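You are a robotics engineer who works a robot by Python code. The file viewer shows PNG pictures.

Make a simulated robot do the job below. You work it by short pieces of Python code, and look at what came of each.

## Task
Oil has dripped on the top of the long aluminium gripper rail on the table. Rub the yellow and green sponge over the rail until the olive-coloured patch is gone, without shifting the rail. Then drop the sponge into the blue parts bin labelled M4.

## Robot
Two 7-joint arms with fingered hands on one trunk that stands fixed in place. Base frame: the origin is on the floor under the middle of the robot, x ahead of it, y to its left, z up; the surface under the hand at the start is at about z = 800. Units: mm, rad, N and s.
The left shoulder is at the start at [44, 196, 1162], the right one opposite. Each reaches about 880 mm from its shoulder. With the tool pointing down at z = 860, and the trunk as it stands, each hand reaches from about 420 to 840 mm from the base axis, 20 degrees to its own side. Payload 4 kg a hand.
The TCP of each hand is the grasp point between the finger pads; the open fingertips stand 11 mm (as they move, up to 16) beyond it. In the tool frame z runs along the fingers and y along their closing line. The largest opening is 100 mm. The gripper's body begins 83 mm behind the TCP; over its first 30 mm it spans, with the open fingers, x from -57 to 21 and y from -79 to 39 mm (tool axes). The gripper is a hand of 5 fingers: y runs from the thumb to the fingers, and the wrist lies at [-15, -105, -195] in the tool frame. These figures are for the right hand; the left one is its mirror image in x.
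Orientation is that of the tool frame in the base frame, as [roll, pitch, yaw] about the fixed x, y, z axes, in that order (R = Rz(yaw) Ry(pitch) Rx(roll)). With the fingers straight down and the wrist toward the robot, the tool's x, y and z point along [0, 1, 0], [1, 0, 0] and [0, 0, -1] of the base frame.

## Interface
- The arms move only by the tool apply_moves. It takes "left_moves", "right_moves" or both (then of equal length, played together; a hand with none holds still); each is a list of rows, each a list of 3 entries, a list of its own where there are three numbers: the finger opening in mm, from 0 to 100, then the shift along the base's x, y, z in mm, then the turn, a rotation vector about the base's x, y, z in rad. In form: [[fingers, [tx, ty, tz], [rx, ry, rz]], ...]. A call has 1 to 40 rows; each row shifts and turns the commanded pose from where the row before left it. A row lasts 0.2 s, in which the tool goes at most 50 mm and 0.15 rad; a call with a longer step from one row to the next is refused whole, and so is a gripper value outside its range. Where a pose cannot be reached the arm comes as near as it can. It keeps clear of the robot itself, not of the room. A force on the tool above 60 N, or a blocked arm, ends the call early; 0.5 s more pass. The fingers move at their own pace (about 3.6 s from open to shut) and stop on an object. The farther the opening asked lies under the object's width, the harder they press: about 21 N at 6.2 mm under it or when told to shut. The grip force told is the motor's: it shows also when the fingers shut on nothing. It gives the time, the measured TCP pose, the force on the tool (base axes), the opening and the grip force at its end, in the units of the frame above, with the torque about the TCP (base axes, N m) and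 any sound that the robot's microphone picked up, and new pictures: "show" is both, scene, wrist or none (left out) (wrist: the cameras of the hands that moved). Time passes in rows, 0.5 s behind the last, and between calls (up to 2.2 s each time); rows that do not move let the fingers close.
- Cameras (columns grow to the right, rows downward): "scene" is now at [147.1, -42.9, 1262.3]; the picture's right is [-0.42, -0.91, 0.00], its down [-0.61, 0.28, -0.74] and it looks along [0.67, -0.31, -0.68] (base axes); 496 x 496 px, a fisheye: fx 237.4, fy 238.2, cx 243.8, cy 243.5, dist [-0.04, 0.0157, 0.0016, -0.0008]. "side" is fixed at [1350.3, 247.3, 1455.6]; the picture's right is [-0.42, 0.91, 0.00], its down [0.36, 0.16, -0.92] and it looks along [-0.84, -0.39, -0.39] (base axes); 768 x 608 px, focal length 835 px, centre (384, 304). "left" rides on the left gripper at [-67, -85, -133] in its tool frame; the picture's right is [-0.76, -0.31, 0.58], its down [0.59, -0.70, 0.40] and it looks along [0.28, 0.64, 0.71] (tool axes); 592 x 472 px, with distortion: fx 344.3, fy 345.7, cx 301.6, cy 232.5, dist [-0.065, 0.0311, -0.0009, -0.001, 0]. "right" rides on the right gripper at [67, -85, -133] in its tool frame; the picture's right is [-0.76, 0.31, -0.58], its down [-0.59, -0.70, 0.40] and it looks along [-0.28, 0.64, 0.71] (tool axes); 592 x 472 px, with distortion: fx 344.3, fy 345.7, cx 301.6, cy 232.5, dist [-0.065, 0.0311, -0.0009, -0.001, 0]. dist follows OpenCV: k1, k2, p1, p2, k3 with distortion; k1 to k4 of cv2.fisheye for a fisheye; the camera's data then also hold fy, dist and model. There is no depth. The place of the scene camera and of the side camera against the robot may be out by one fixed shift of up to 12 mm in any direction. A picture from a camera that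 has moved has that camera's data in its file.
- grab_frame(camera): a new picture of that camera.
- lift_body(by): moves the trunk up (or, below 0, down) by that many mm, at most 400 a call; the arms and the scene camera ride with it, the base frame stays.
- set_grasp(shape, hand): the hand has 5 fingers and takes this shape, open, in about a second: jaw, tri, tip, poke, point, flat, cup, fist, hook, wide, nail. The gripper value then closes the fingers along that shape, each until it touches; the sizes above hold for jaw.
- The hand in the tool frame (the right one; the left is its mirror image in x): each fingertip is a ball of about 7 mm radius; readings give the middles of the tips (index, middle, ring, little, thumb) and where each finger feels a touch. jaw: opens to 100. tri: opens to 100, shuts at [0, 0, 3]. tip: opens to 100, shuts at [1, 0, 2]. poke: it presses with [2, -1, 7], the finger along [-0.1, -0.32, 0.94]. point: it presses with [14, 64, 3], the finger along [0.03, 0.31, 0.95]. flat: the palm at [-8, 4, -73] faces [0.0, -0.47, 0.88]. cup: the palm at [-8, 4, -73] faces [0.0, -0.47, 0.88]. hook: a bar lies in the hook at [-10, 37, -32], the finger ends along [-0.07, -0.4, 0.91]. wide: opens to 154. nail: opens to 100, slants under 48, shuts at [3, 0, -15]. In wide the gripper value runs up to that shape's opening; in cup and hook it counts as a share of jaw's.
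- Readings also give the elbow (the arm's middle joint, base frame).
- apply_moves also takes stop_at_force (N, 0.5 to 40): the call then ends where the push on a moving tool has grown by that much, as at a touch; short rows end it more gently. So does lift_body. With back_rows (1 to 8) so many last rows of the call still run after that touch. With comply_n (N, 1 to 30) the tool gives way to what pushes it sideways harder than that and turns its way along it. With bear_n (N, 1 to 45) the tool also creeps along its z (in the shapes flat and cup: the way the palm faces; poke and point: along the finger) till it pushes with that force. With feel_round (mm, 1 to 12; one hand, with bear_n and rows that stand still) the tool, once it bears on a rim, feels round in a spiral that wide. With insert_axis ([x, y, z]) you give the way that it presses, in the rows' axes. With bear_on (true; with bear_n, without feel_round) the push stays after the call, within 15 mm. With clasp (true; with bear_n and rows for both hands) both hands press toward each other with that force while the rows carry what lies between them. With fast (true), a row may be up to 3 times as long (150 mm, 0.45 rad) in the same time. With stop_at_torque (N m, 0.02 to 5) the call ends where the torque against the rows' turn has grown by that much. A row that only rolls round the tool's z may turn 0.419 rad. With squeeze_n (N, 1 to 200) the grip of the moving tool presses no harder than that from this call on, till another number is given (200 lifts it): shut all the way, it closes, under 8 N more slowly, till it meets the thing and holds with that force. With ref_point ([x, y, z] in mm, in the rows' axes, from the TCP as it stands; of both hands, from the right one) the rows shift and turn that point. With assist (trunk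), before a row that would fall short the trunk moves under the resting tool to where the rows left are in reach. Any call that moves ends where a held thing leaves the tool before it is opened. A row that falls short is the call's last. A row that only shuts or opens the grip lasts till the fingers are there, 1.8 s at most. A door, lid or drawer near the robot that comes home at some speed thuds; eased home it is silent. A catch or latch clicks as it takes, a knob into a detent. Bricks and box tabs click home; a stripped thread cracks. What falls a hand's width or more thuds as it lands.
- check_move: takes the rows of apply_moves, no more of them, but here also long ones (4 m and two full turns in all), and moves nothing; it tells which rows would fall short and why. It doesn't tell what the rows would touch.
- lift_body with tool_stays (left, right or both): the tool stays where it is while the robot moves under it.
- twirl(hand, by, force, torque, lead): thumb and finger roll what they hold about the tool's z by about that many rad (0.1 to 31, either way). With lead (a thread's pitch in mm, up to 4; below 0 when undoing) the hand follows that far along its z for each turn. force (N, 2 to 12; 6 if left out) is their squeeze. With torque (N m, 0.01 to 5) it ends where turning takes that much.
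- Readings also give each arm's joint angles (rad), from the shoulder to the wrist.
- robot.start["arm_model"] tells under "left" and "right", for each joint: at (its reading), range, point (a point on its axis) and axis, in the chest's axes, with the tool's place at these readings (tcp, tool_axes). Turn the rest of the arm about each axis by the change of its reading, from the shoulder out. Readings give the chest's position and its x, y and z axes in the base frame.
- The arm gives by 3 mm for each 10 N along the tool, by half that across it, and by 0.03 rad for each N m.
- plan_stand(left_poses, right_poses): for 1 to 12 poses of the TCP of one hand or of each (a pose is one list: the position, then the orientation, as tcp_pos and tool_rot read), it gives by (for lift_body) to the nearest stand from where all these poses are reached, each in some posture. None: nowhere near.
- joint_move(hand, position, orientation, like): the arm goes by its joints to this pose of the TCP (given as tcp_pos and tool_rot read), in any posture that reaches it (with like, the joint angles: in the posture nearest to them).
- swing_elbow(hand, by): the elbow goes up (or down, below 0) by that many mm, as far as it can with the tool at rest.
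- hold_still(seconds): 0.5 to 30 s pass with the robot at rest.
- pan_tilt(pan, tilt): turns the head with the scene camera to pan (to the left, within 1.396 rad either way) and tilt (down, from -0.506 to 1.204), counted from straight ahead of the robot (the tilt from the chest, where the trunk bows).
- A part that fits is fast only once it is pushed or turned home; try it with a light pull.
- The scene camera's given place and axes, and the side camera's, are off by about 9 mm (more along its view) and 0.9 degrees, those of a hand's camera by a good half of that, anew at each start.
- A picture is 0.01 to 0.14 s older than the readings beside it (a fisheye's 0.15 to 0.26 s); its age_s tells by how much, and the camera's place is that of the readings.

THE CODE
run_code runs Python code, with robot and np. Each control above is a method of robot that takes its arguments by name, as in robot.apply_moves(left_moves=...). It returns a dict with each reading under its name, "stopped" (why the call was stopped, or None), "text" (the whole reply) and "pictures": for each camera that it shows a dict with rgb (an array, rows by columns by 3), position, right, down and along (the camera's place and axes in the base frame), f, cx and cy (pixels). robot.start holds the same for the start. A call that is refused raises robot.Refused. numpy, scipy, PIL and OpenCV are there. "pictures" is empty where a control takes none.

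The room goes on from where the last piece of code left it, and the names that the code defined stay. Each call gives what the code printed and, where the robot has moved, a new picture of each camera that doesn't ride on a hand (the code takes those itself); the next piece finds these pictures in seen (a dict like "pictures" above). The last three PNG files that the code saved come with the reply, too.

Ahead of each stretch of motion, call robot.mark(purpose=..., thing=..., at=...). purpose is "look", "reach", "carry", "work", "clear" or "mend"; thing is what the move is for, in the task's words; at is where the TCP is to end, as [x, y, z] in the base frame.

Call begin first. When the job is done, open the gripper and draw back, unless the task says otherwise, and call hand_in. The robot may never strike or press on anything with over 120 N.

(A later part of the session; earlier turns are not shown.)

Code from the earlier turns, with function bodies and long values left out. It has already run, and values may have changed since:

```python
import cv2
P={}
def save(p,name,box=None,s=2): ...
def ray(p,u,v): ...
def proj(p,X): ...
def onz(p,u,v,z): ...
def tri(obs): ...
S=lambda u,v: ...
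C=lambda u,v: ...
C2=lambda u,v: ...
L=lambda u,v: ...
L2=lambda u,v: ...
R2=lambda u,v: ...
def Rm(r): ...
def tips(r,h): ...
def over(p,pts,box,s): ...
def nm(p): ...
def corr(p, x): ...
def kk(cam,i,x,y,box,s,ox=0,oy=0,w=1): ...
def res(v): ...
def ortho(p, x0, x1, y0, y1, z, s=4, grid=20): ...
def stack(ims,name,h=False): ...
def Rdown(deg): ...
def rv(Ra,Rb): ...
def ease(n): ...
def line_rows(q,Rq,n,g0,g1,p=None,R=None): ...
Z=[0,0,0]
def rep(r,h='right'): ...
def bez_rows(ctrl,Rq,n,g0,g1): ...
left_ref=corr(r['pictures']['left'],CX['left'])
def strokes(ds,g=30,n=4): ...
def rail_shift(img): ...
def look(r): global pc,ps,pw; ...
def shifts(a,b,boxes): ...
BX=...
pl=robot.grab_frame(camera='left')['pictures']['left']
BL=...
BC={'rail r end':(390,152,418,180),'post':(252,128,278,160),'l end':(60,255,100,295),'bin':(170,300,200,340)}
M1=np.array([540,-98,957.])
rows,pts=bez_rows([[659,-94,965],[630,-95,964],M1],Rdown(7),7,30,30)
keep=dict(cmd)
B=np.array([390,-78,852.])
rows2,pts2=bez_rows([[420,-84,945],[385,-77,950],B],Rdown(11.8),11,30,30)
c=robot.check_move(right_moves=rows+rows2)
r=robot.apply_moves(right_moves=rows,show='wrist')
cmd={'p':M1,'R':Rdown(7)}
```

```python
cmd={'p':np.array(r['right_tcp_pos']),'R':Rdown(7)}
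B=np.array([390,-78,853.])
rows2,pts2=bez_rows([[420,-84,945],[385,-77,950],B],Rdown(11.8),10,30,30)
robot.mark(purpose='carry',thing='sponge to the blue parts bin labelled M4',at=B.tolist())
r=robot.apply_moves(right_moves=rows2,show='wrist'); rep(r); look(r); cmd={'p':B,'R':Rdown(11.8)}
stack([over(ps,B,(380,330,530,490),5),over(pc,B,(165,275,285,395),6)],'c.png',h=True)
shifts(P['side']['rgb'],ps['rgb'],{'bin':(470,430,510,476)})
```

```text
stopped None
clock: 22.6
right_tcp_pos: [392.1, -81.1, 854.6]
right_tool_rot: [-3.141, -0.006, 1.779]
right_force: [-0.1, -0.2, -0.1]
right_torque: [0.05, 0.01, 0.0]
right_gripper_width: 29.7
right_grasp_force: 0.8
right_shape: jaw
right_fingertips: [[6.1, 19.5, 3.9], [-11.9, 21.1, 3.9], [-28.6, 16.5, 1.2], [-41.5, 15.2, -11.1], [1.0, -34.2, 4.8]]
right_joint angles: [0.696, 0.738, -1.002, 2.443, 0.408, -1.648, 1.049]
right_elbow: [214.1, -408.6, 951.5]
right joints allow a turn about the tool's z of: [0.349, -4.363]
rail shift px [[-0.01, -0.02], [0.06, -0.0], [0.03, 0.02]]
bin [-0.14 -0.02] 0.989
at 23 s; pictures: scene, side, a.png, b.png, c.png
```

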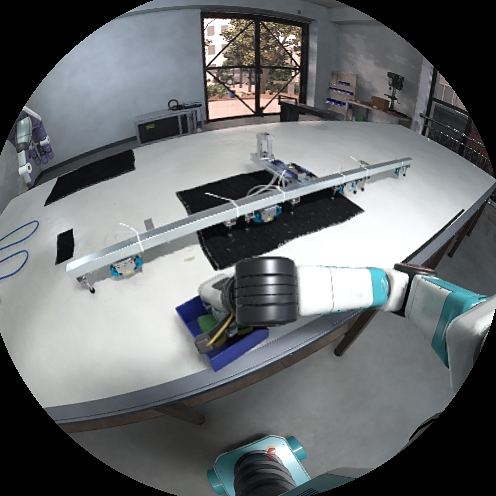

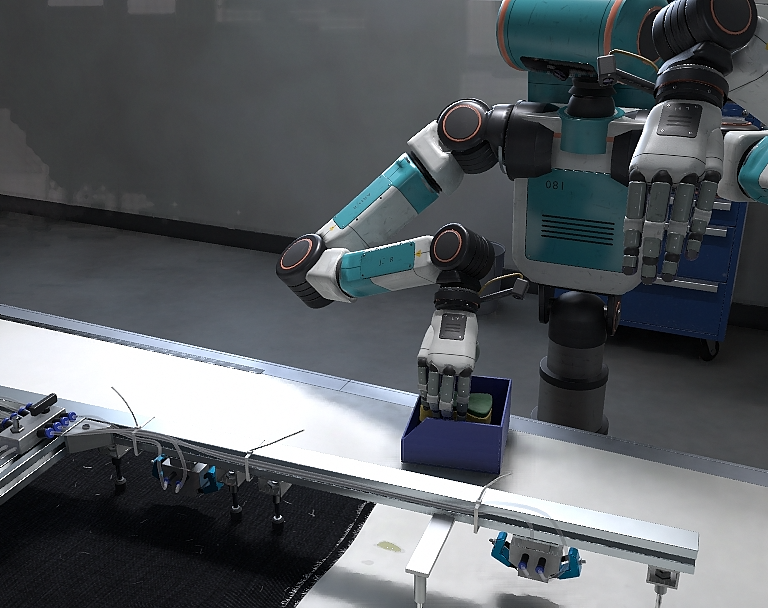

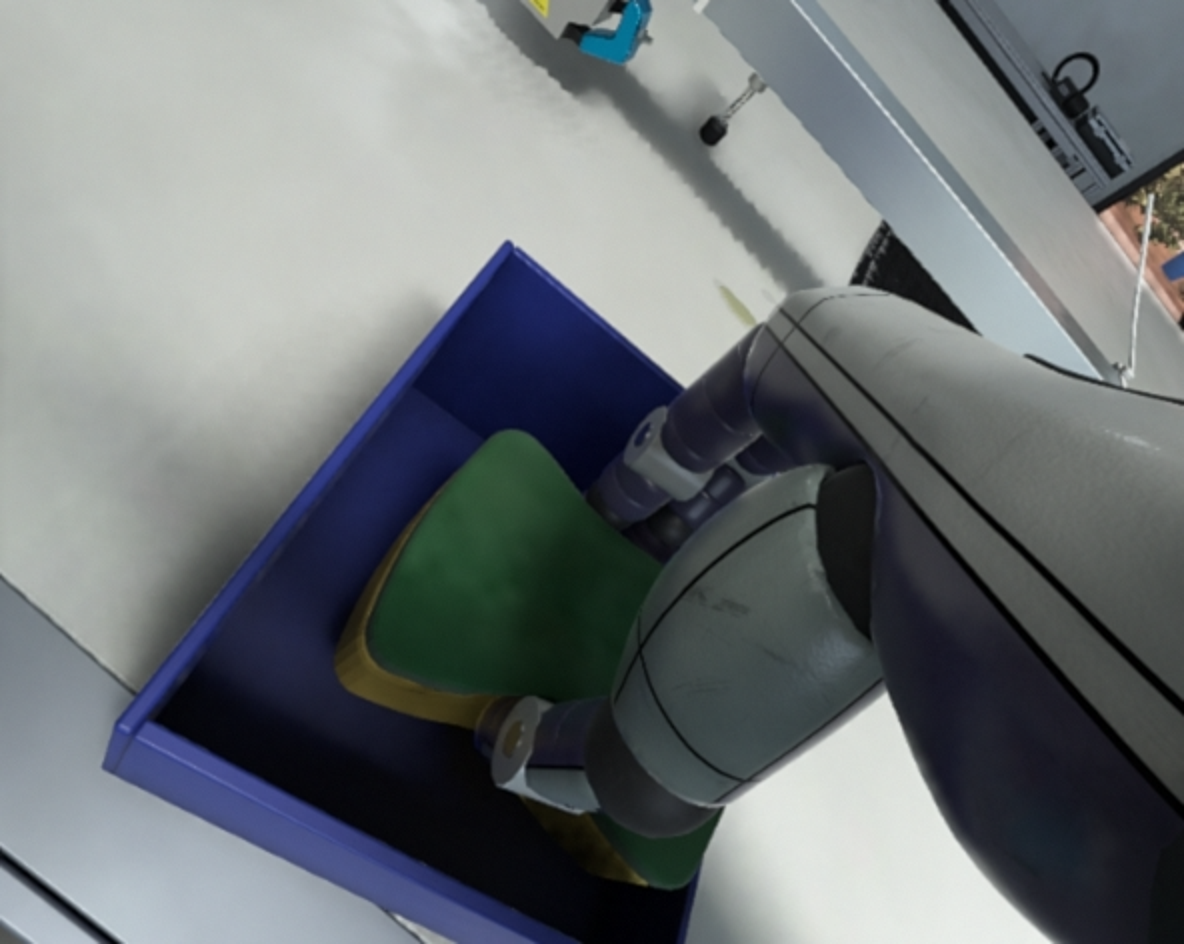

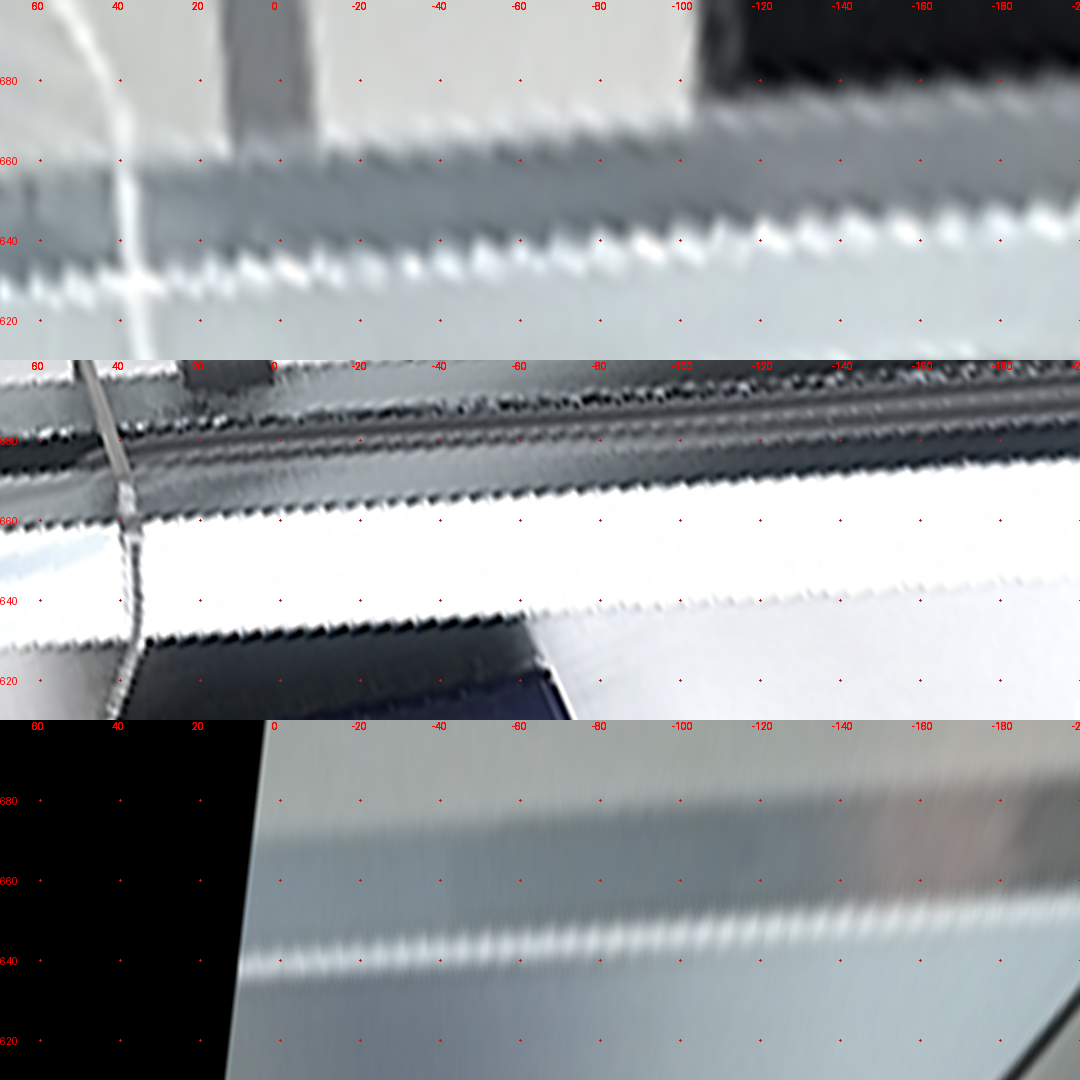

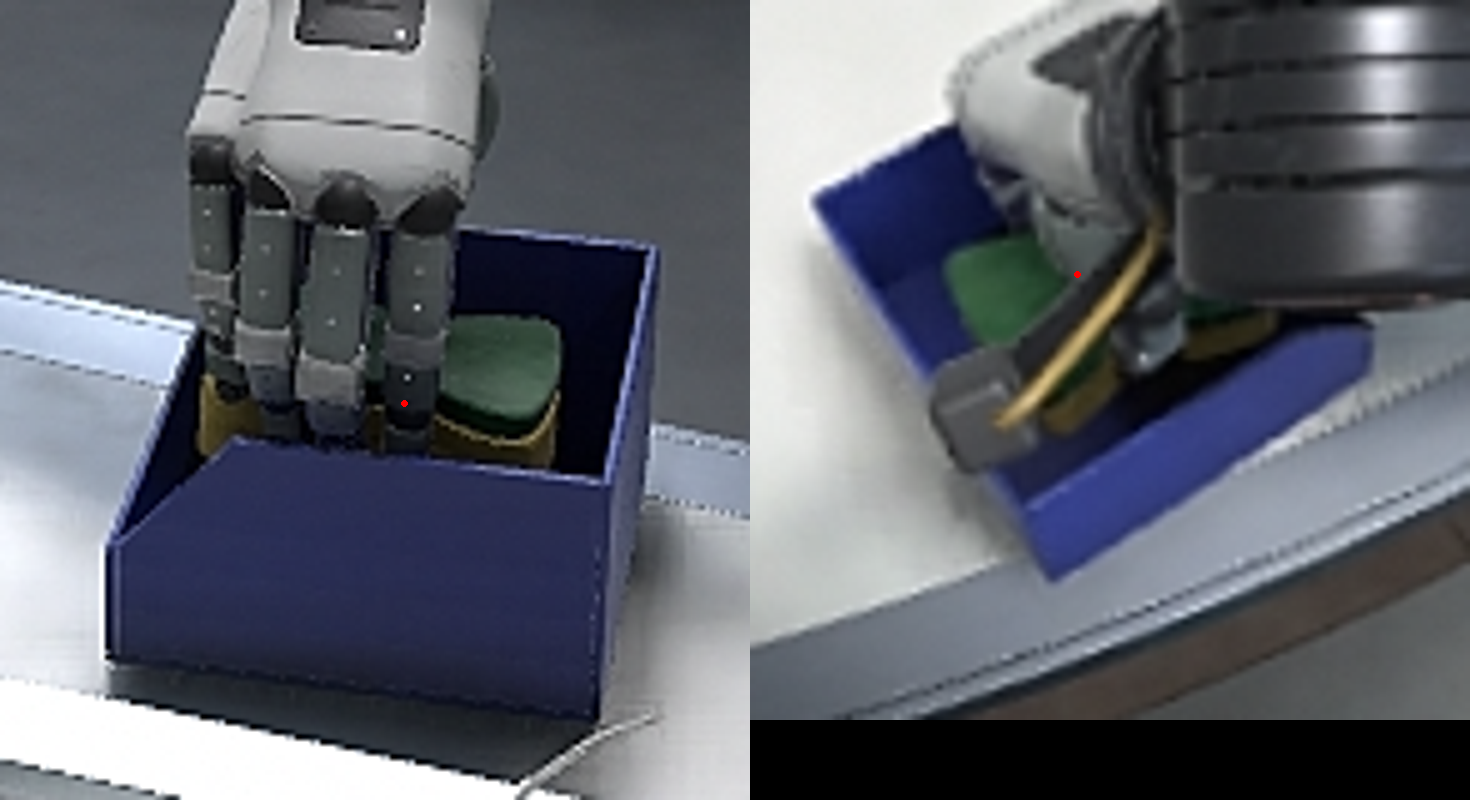

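```python
robot.mark(purpose='clear',thing='sponge in the blue parts bin',at=[389,-78,851])
r=robot.apply_moves(right_moves=[[36,[-1.5,1.5,-2],Z],[42,[-1.5,1.5,-2],Z],[76,Z,Z],[76,Z,Z]],show='wrist'); rep(r); look(r)
stack([over(ps,B,(380,330,530,490),5),over(pc,B,(165,275,285,395),6)],'c.png',h=True)
shifts(P['side']['rgb'],ps['rgb'],{'bin':(470,430,510,476)})
cmd={'p':np.array(r['right_tcp_pos']),'R':Rm(r['right_tool_rot'])}
E=np.array([460,-260,1010.])
rows3,pts3=bez_rows([cmd['p']+[0,0,90],cmd['p']+[10,-20,130],E],Rdown(5),10,76,76)
for i in range(4,10): rows3[i][0]=min(100,76+(i-3)*5)
print(pts3); print(robot.check_move(right_moves=rows3)['text'])
```

```text
stopped None
clock: 24.3
right_tcp_pos: [389.7, -77.0, 852.7]
right_tool_rot: [-3.139, -0.006, 1.779]
right_force: [-0.5, 0.0, 0.4]
right_mean force: [-0.34, -0.01, -0.18]
right_torque: [0.02, 0.01, 0.02]
right_gripper_width: 76.1
right_grasp_force: 0.1
right_shape: jaw
right_fingertips: [[6.5, 44.9, 2.6], [-10.8, 45.3, 4.4], [-28.1, 45.9, 0.5], [-43.3, 45.3, -16.2], [-0.5, -46.2, 3.1]]
right_joint angles: [0.686, 0.731, -1.014, 2.445, 0.389, -1.651, 1.054]
right_elbow: [215.3, -405.8, 950.5]
right joints allow a turn about the tool's z of: [0.349, -4.363]
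rail shift px [[-0.01, -0.02], [0.06, -0.0], [0.03, 0.01]]
bin [-0.08 -0.16] 0.991
[[ 389.7   -77.    852.7 ]
 [ 389.73  -77.06  860.69]
 [ 390.18  -78.02  882.33]
 [ 392.47  -83.3   913.7 ]
 [ 399.51 -100.51  947.4 ]
 [ 411.74 -131.72  972.68]
 [ 425.69 -168.22  988.52]
 [ 438.89 -203.26  998.59]
 [ 449.83 -232.58 1005.02]
 [ 457.26 -252.6  1008.74]
 [ 460.   -260.   1010.  ]]
every row is in reach
right fingertips at the last pose, as now bent (base frame): [[503.0, -250.0, 1006.0], [505.0, -267.0, 1005.0], [507.0, -284.0, 1009.0], [507.0, -299.0, 1025.0], [413.0, -264.0, 1005.0]]
at 24 s; pictures: scene, side, a.png, b.png, c.png
```

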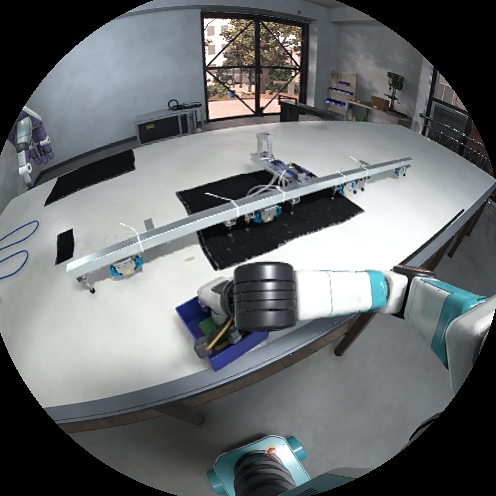

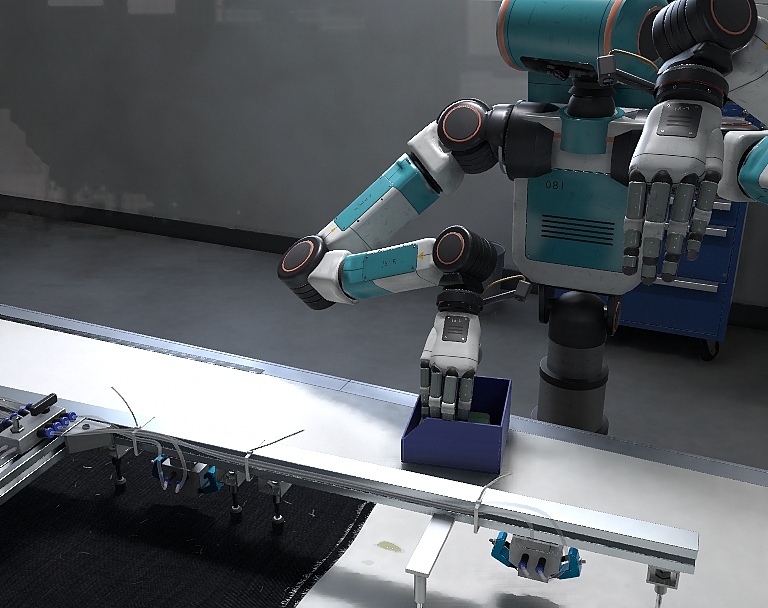

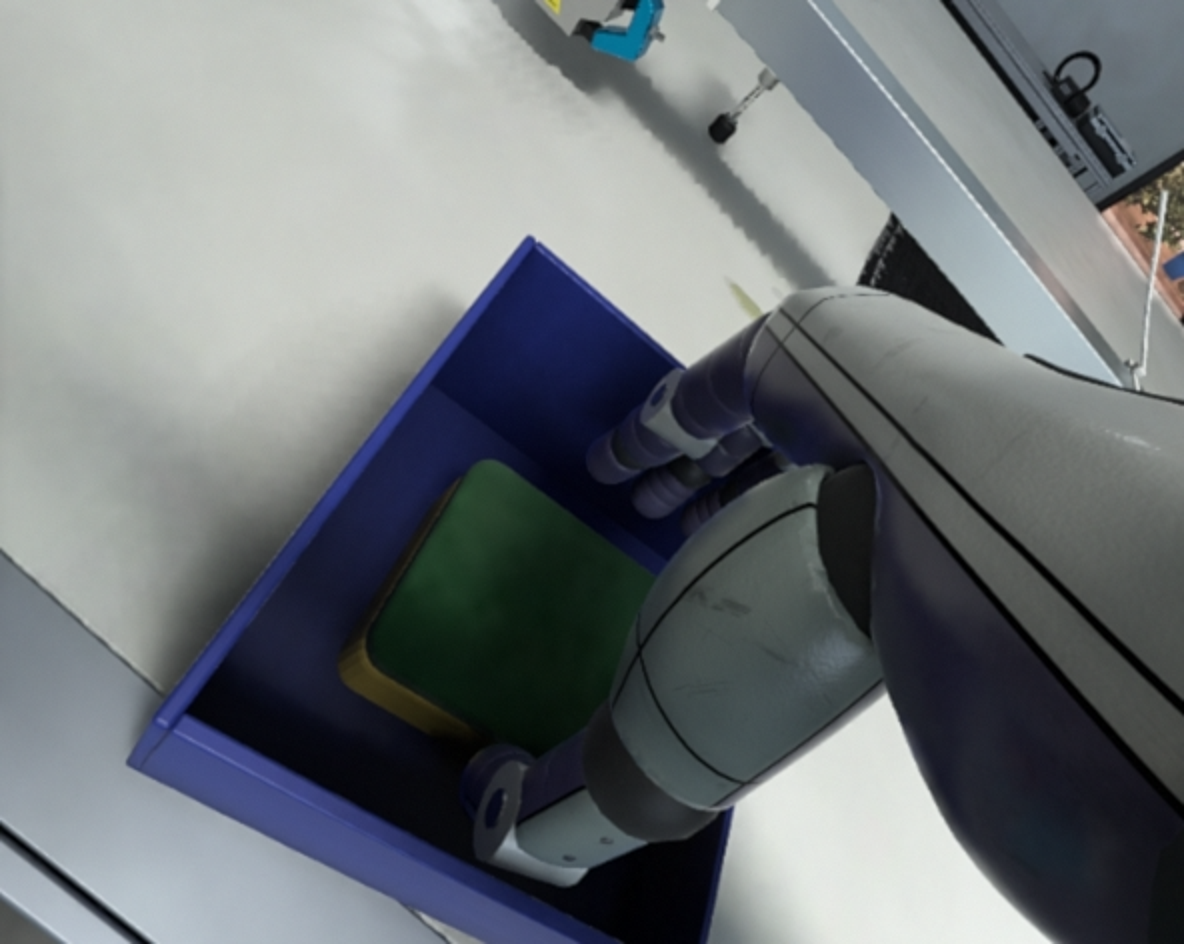

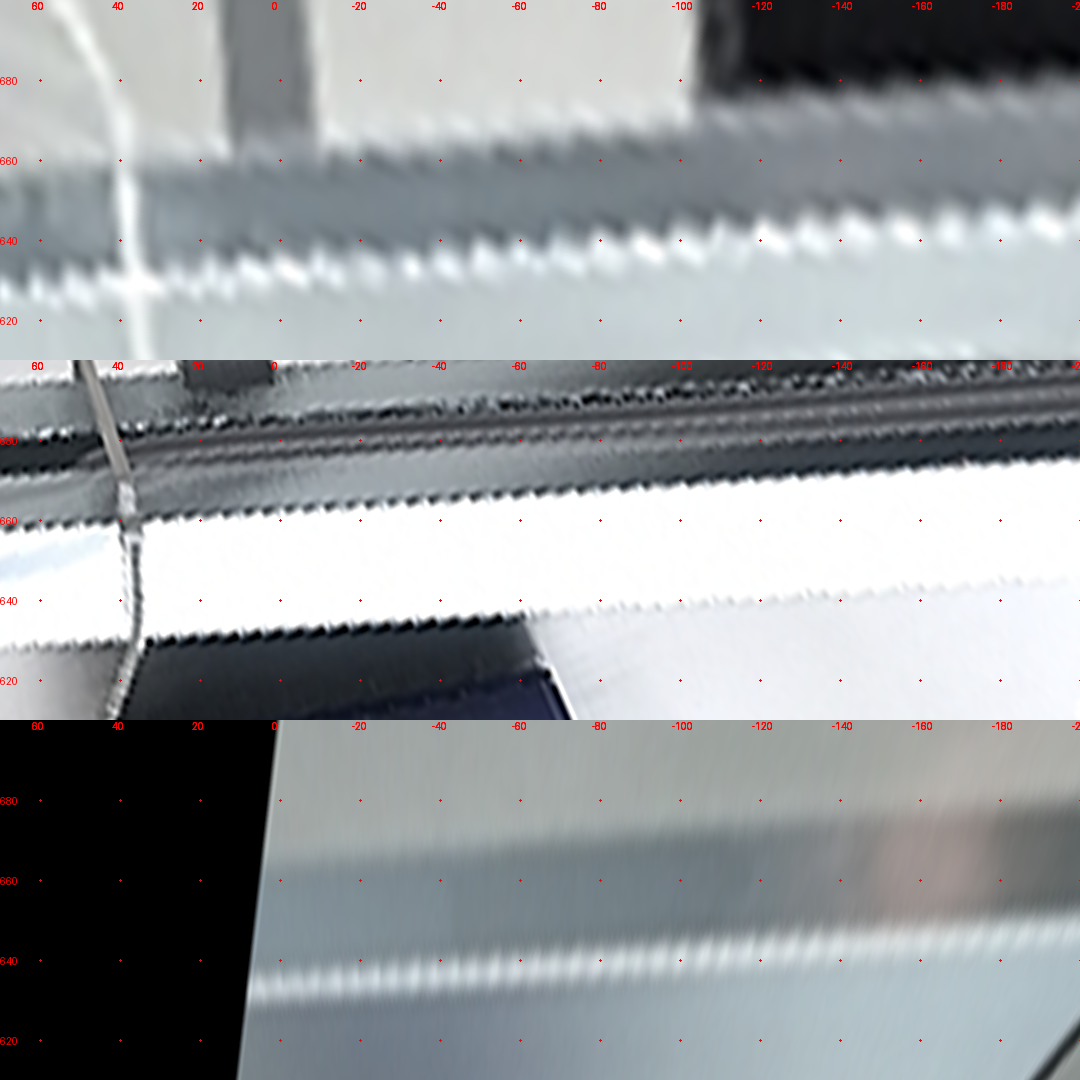

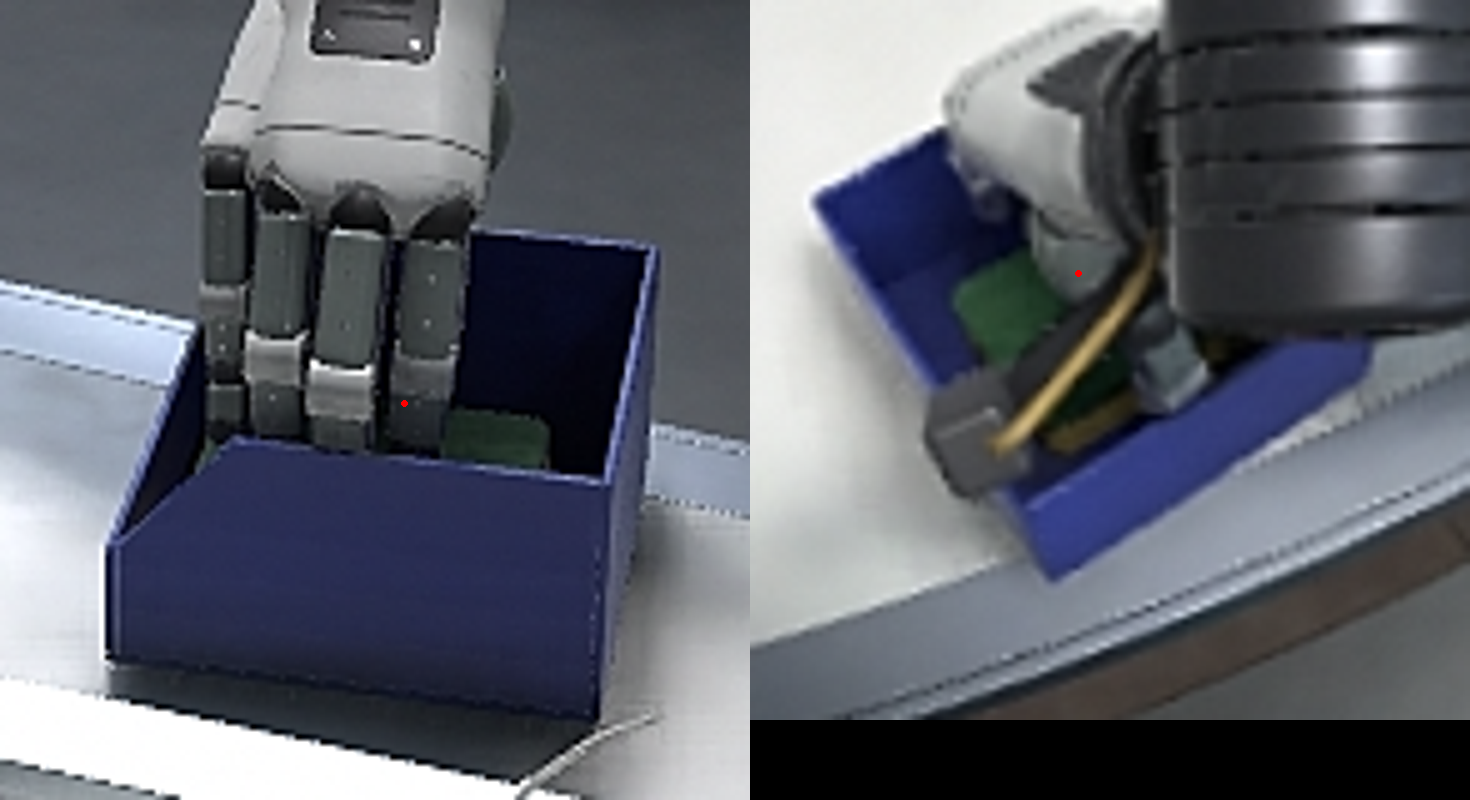

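```python
for E,yw in [(np.array([415,-335,1000.]),20),(np.array([440,-335,990.]),25),(np.array([460,-260,1010.]),5)]:
    rows3,pts3=bez_rows([cmd['p']+[0,0,95],cmd['p']+[30,-20,130],E],Rdown(yw),11,76,76)
    for i in range(4,11): rows3[i][0]=min(100,76+(i-3)*5)
    t=robot.check_move(right_moves=rows3)['text']; print(E,t)
    if 'fall short' not in t: break
print(pts3)
robot.mark(purpose='clear',thing='blue parts bin',at=E.tolist())
r=robot.apply_moves(right_moves=rows3,show='wrist'); rep(r); look(r)
stack([over(ps,[0,0,0],(340,330,530,520),4),over(pc,[0,0,0],(150,195,290,385),4)],'c.png',h=True)
shifts(P['side']['rgb'],ps['rgb'],BX)
```

```text
[ 415. -335. 1000.] every row is in reach
right fingertips at the last pose, as now bent (base frame): [[455.0, -314.0, 996.0], [460.0, -330.0, 995.0], [467.0, -345.0, 999.0], [471.0, -360.0, 1015.0], [371.0, -350.0, 996.0]]
[[ 389.7   -77.    852.7 ]
 [ 389.77  -77.05  860.67]
 [ 390.74  -78.03  882.46]
 [ 394.46  -84.13  914.23]
 [ 401.66 -105.68  947.03]
 [ 408.47 -144.01  969.07]
 [ 412.66 -188.5   981.83]
 [ 414.74 -232.74  989.61]
 [ 415.45 -272.79  994.54]
 [ 415.42 -305.28  997.65]
 [ 415.15 -327.06  999.41]
 [ 415.   -335.   1000.  ]]
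stopped None
clock: 27.6
right_tcp_pos: [415.7, -334.7, 1000.8]
right_tool_rot: [3.136, 0.005, 1.916]
right_force: [0.4, 0.3, -0.7]
right_torque: [0.0, 0.0, 0.0]
right_gripper_width: 99.4
right_grasp_force: 0.0
right_shape: jaw
right_fingertips: [[6.1, 55.4, -0.3], [-11.6, 55.7, 4.4], [-28.0, 58.3, -0.9], [-42.6, 53.5, -20.6], [-0.7, -57.9, 2.4]]
right_joint angles: [0.569, 1.775, -0.485, 2.267, 1.51, -0.841, 0.335]
right_elbow: [42.7, -535.2, 1224.5]
right joints allow a turn about the tool's z of: [1.047, -3.491]
rail shift px [[-0.03, -0.02], [0.06, 0.0], [0.03, 0.02]]
rail end [0.09 0.03] 0.959
foot [ 0.08 -0.14] 0.987
clamp [0.04 0.  ] 0.998
manifold [-0.01  0.02] 1.0
foot2 [-0.04 -0.05] 0.996
foot3 [0.3 0.2] 0.973
bin [ 0.04 -0.03] 0.999
mat [0.01 0.02] 0.999
cart [-0.02  0.01] 0.999
ruler [-0.05 -0.04] 1.0
at 28 s; pictures: scene, side, a.png, b.png, c.png
```

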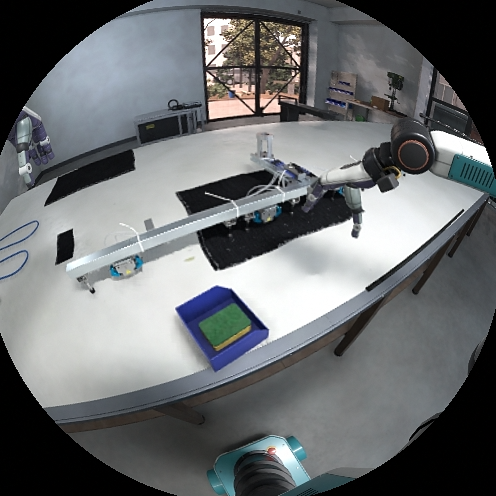

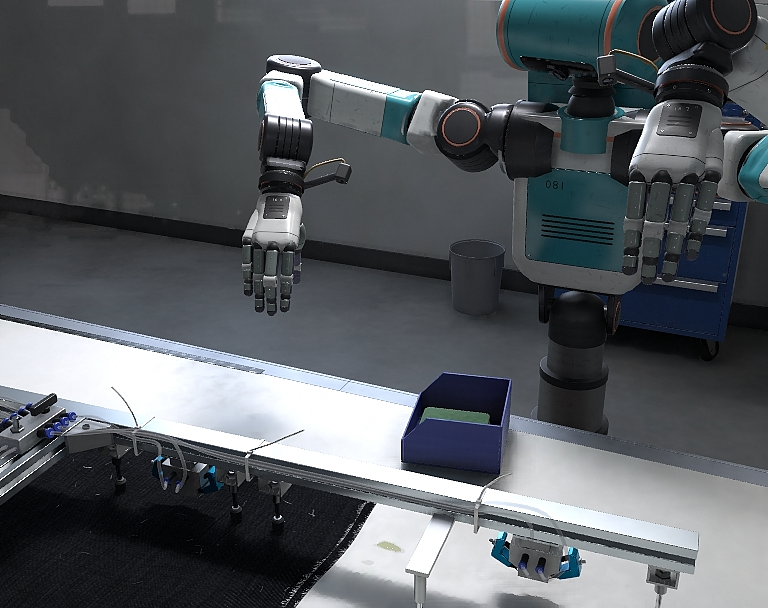

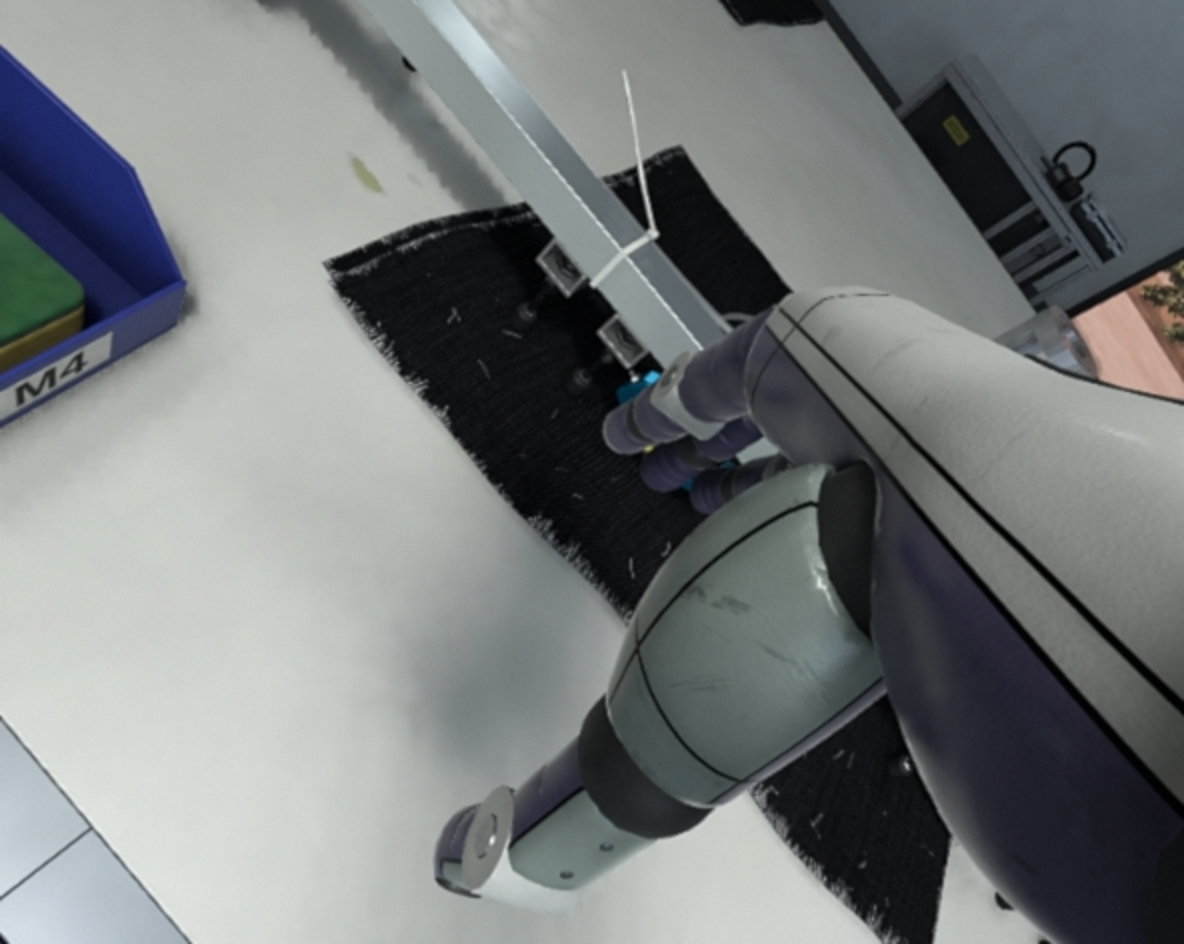

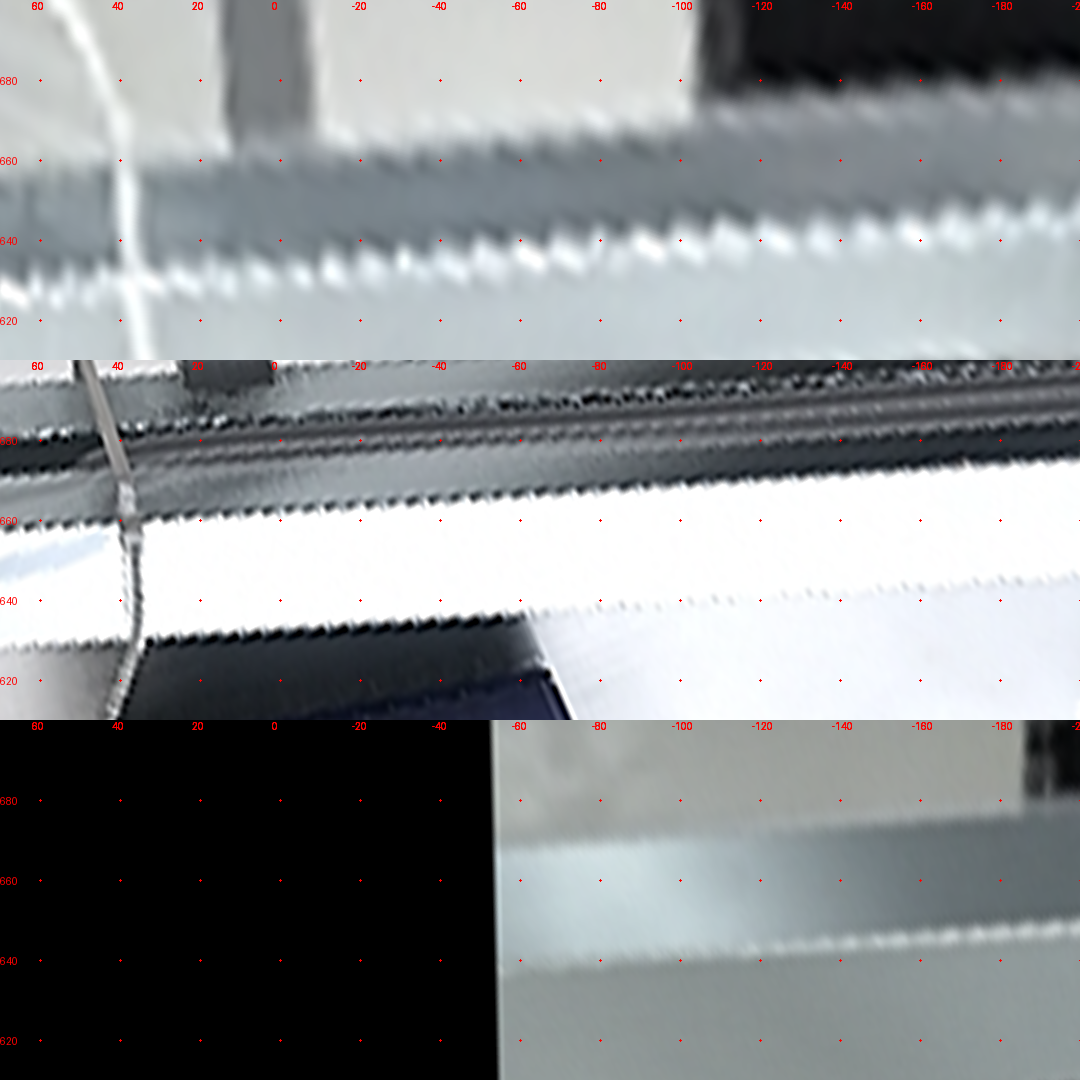

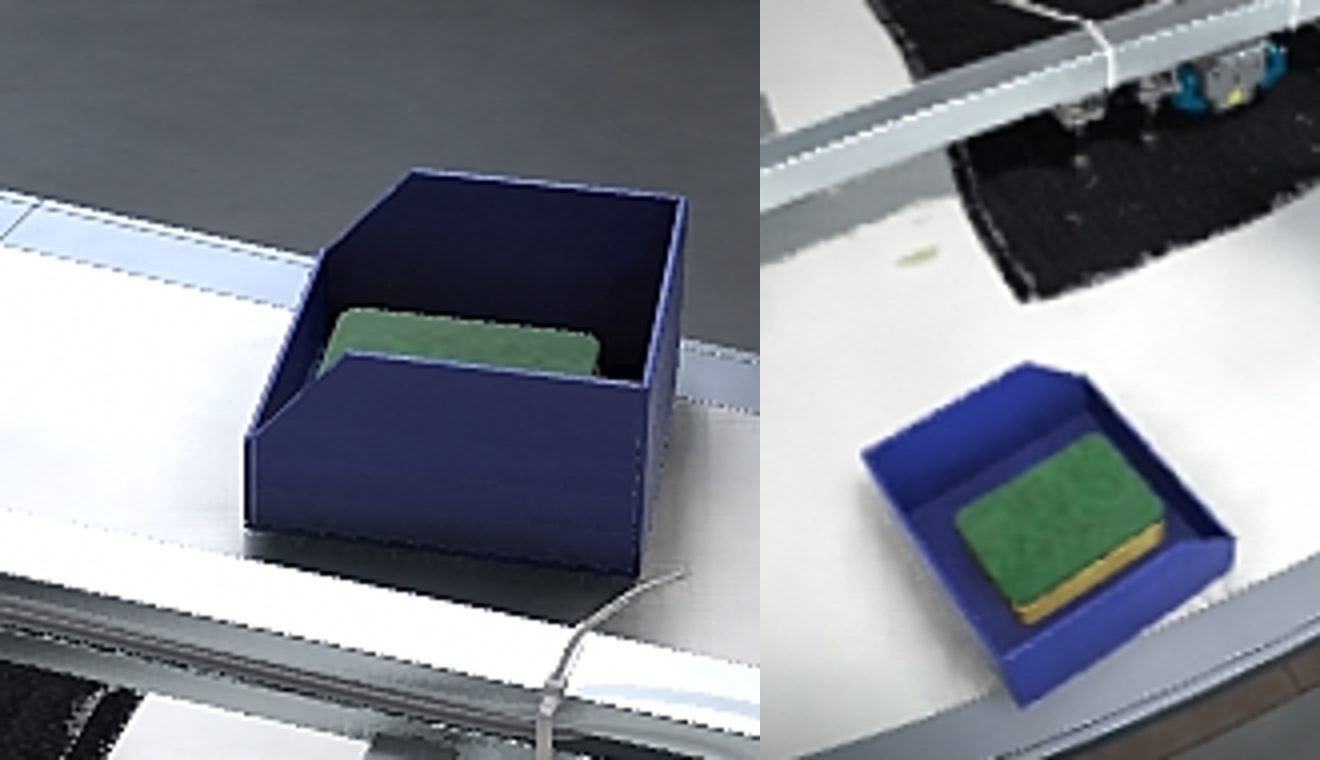

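Request:
hand_in()

```text
Handed in.
```

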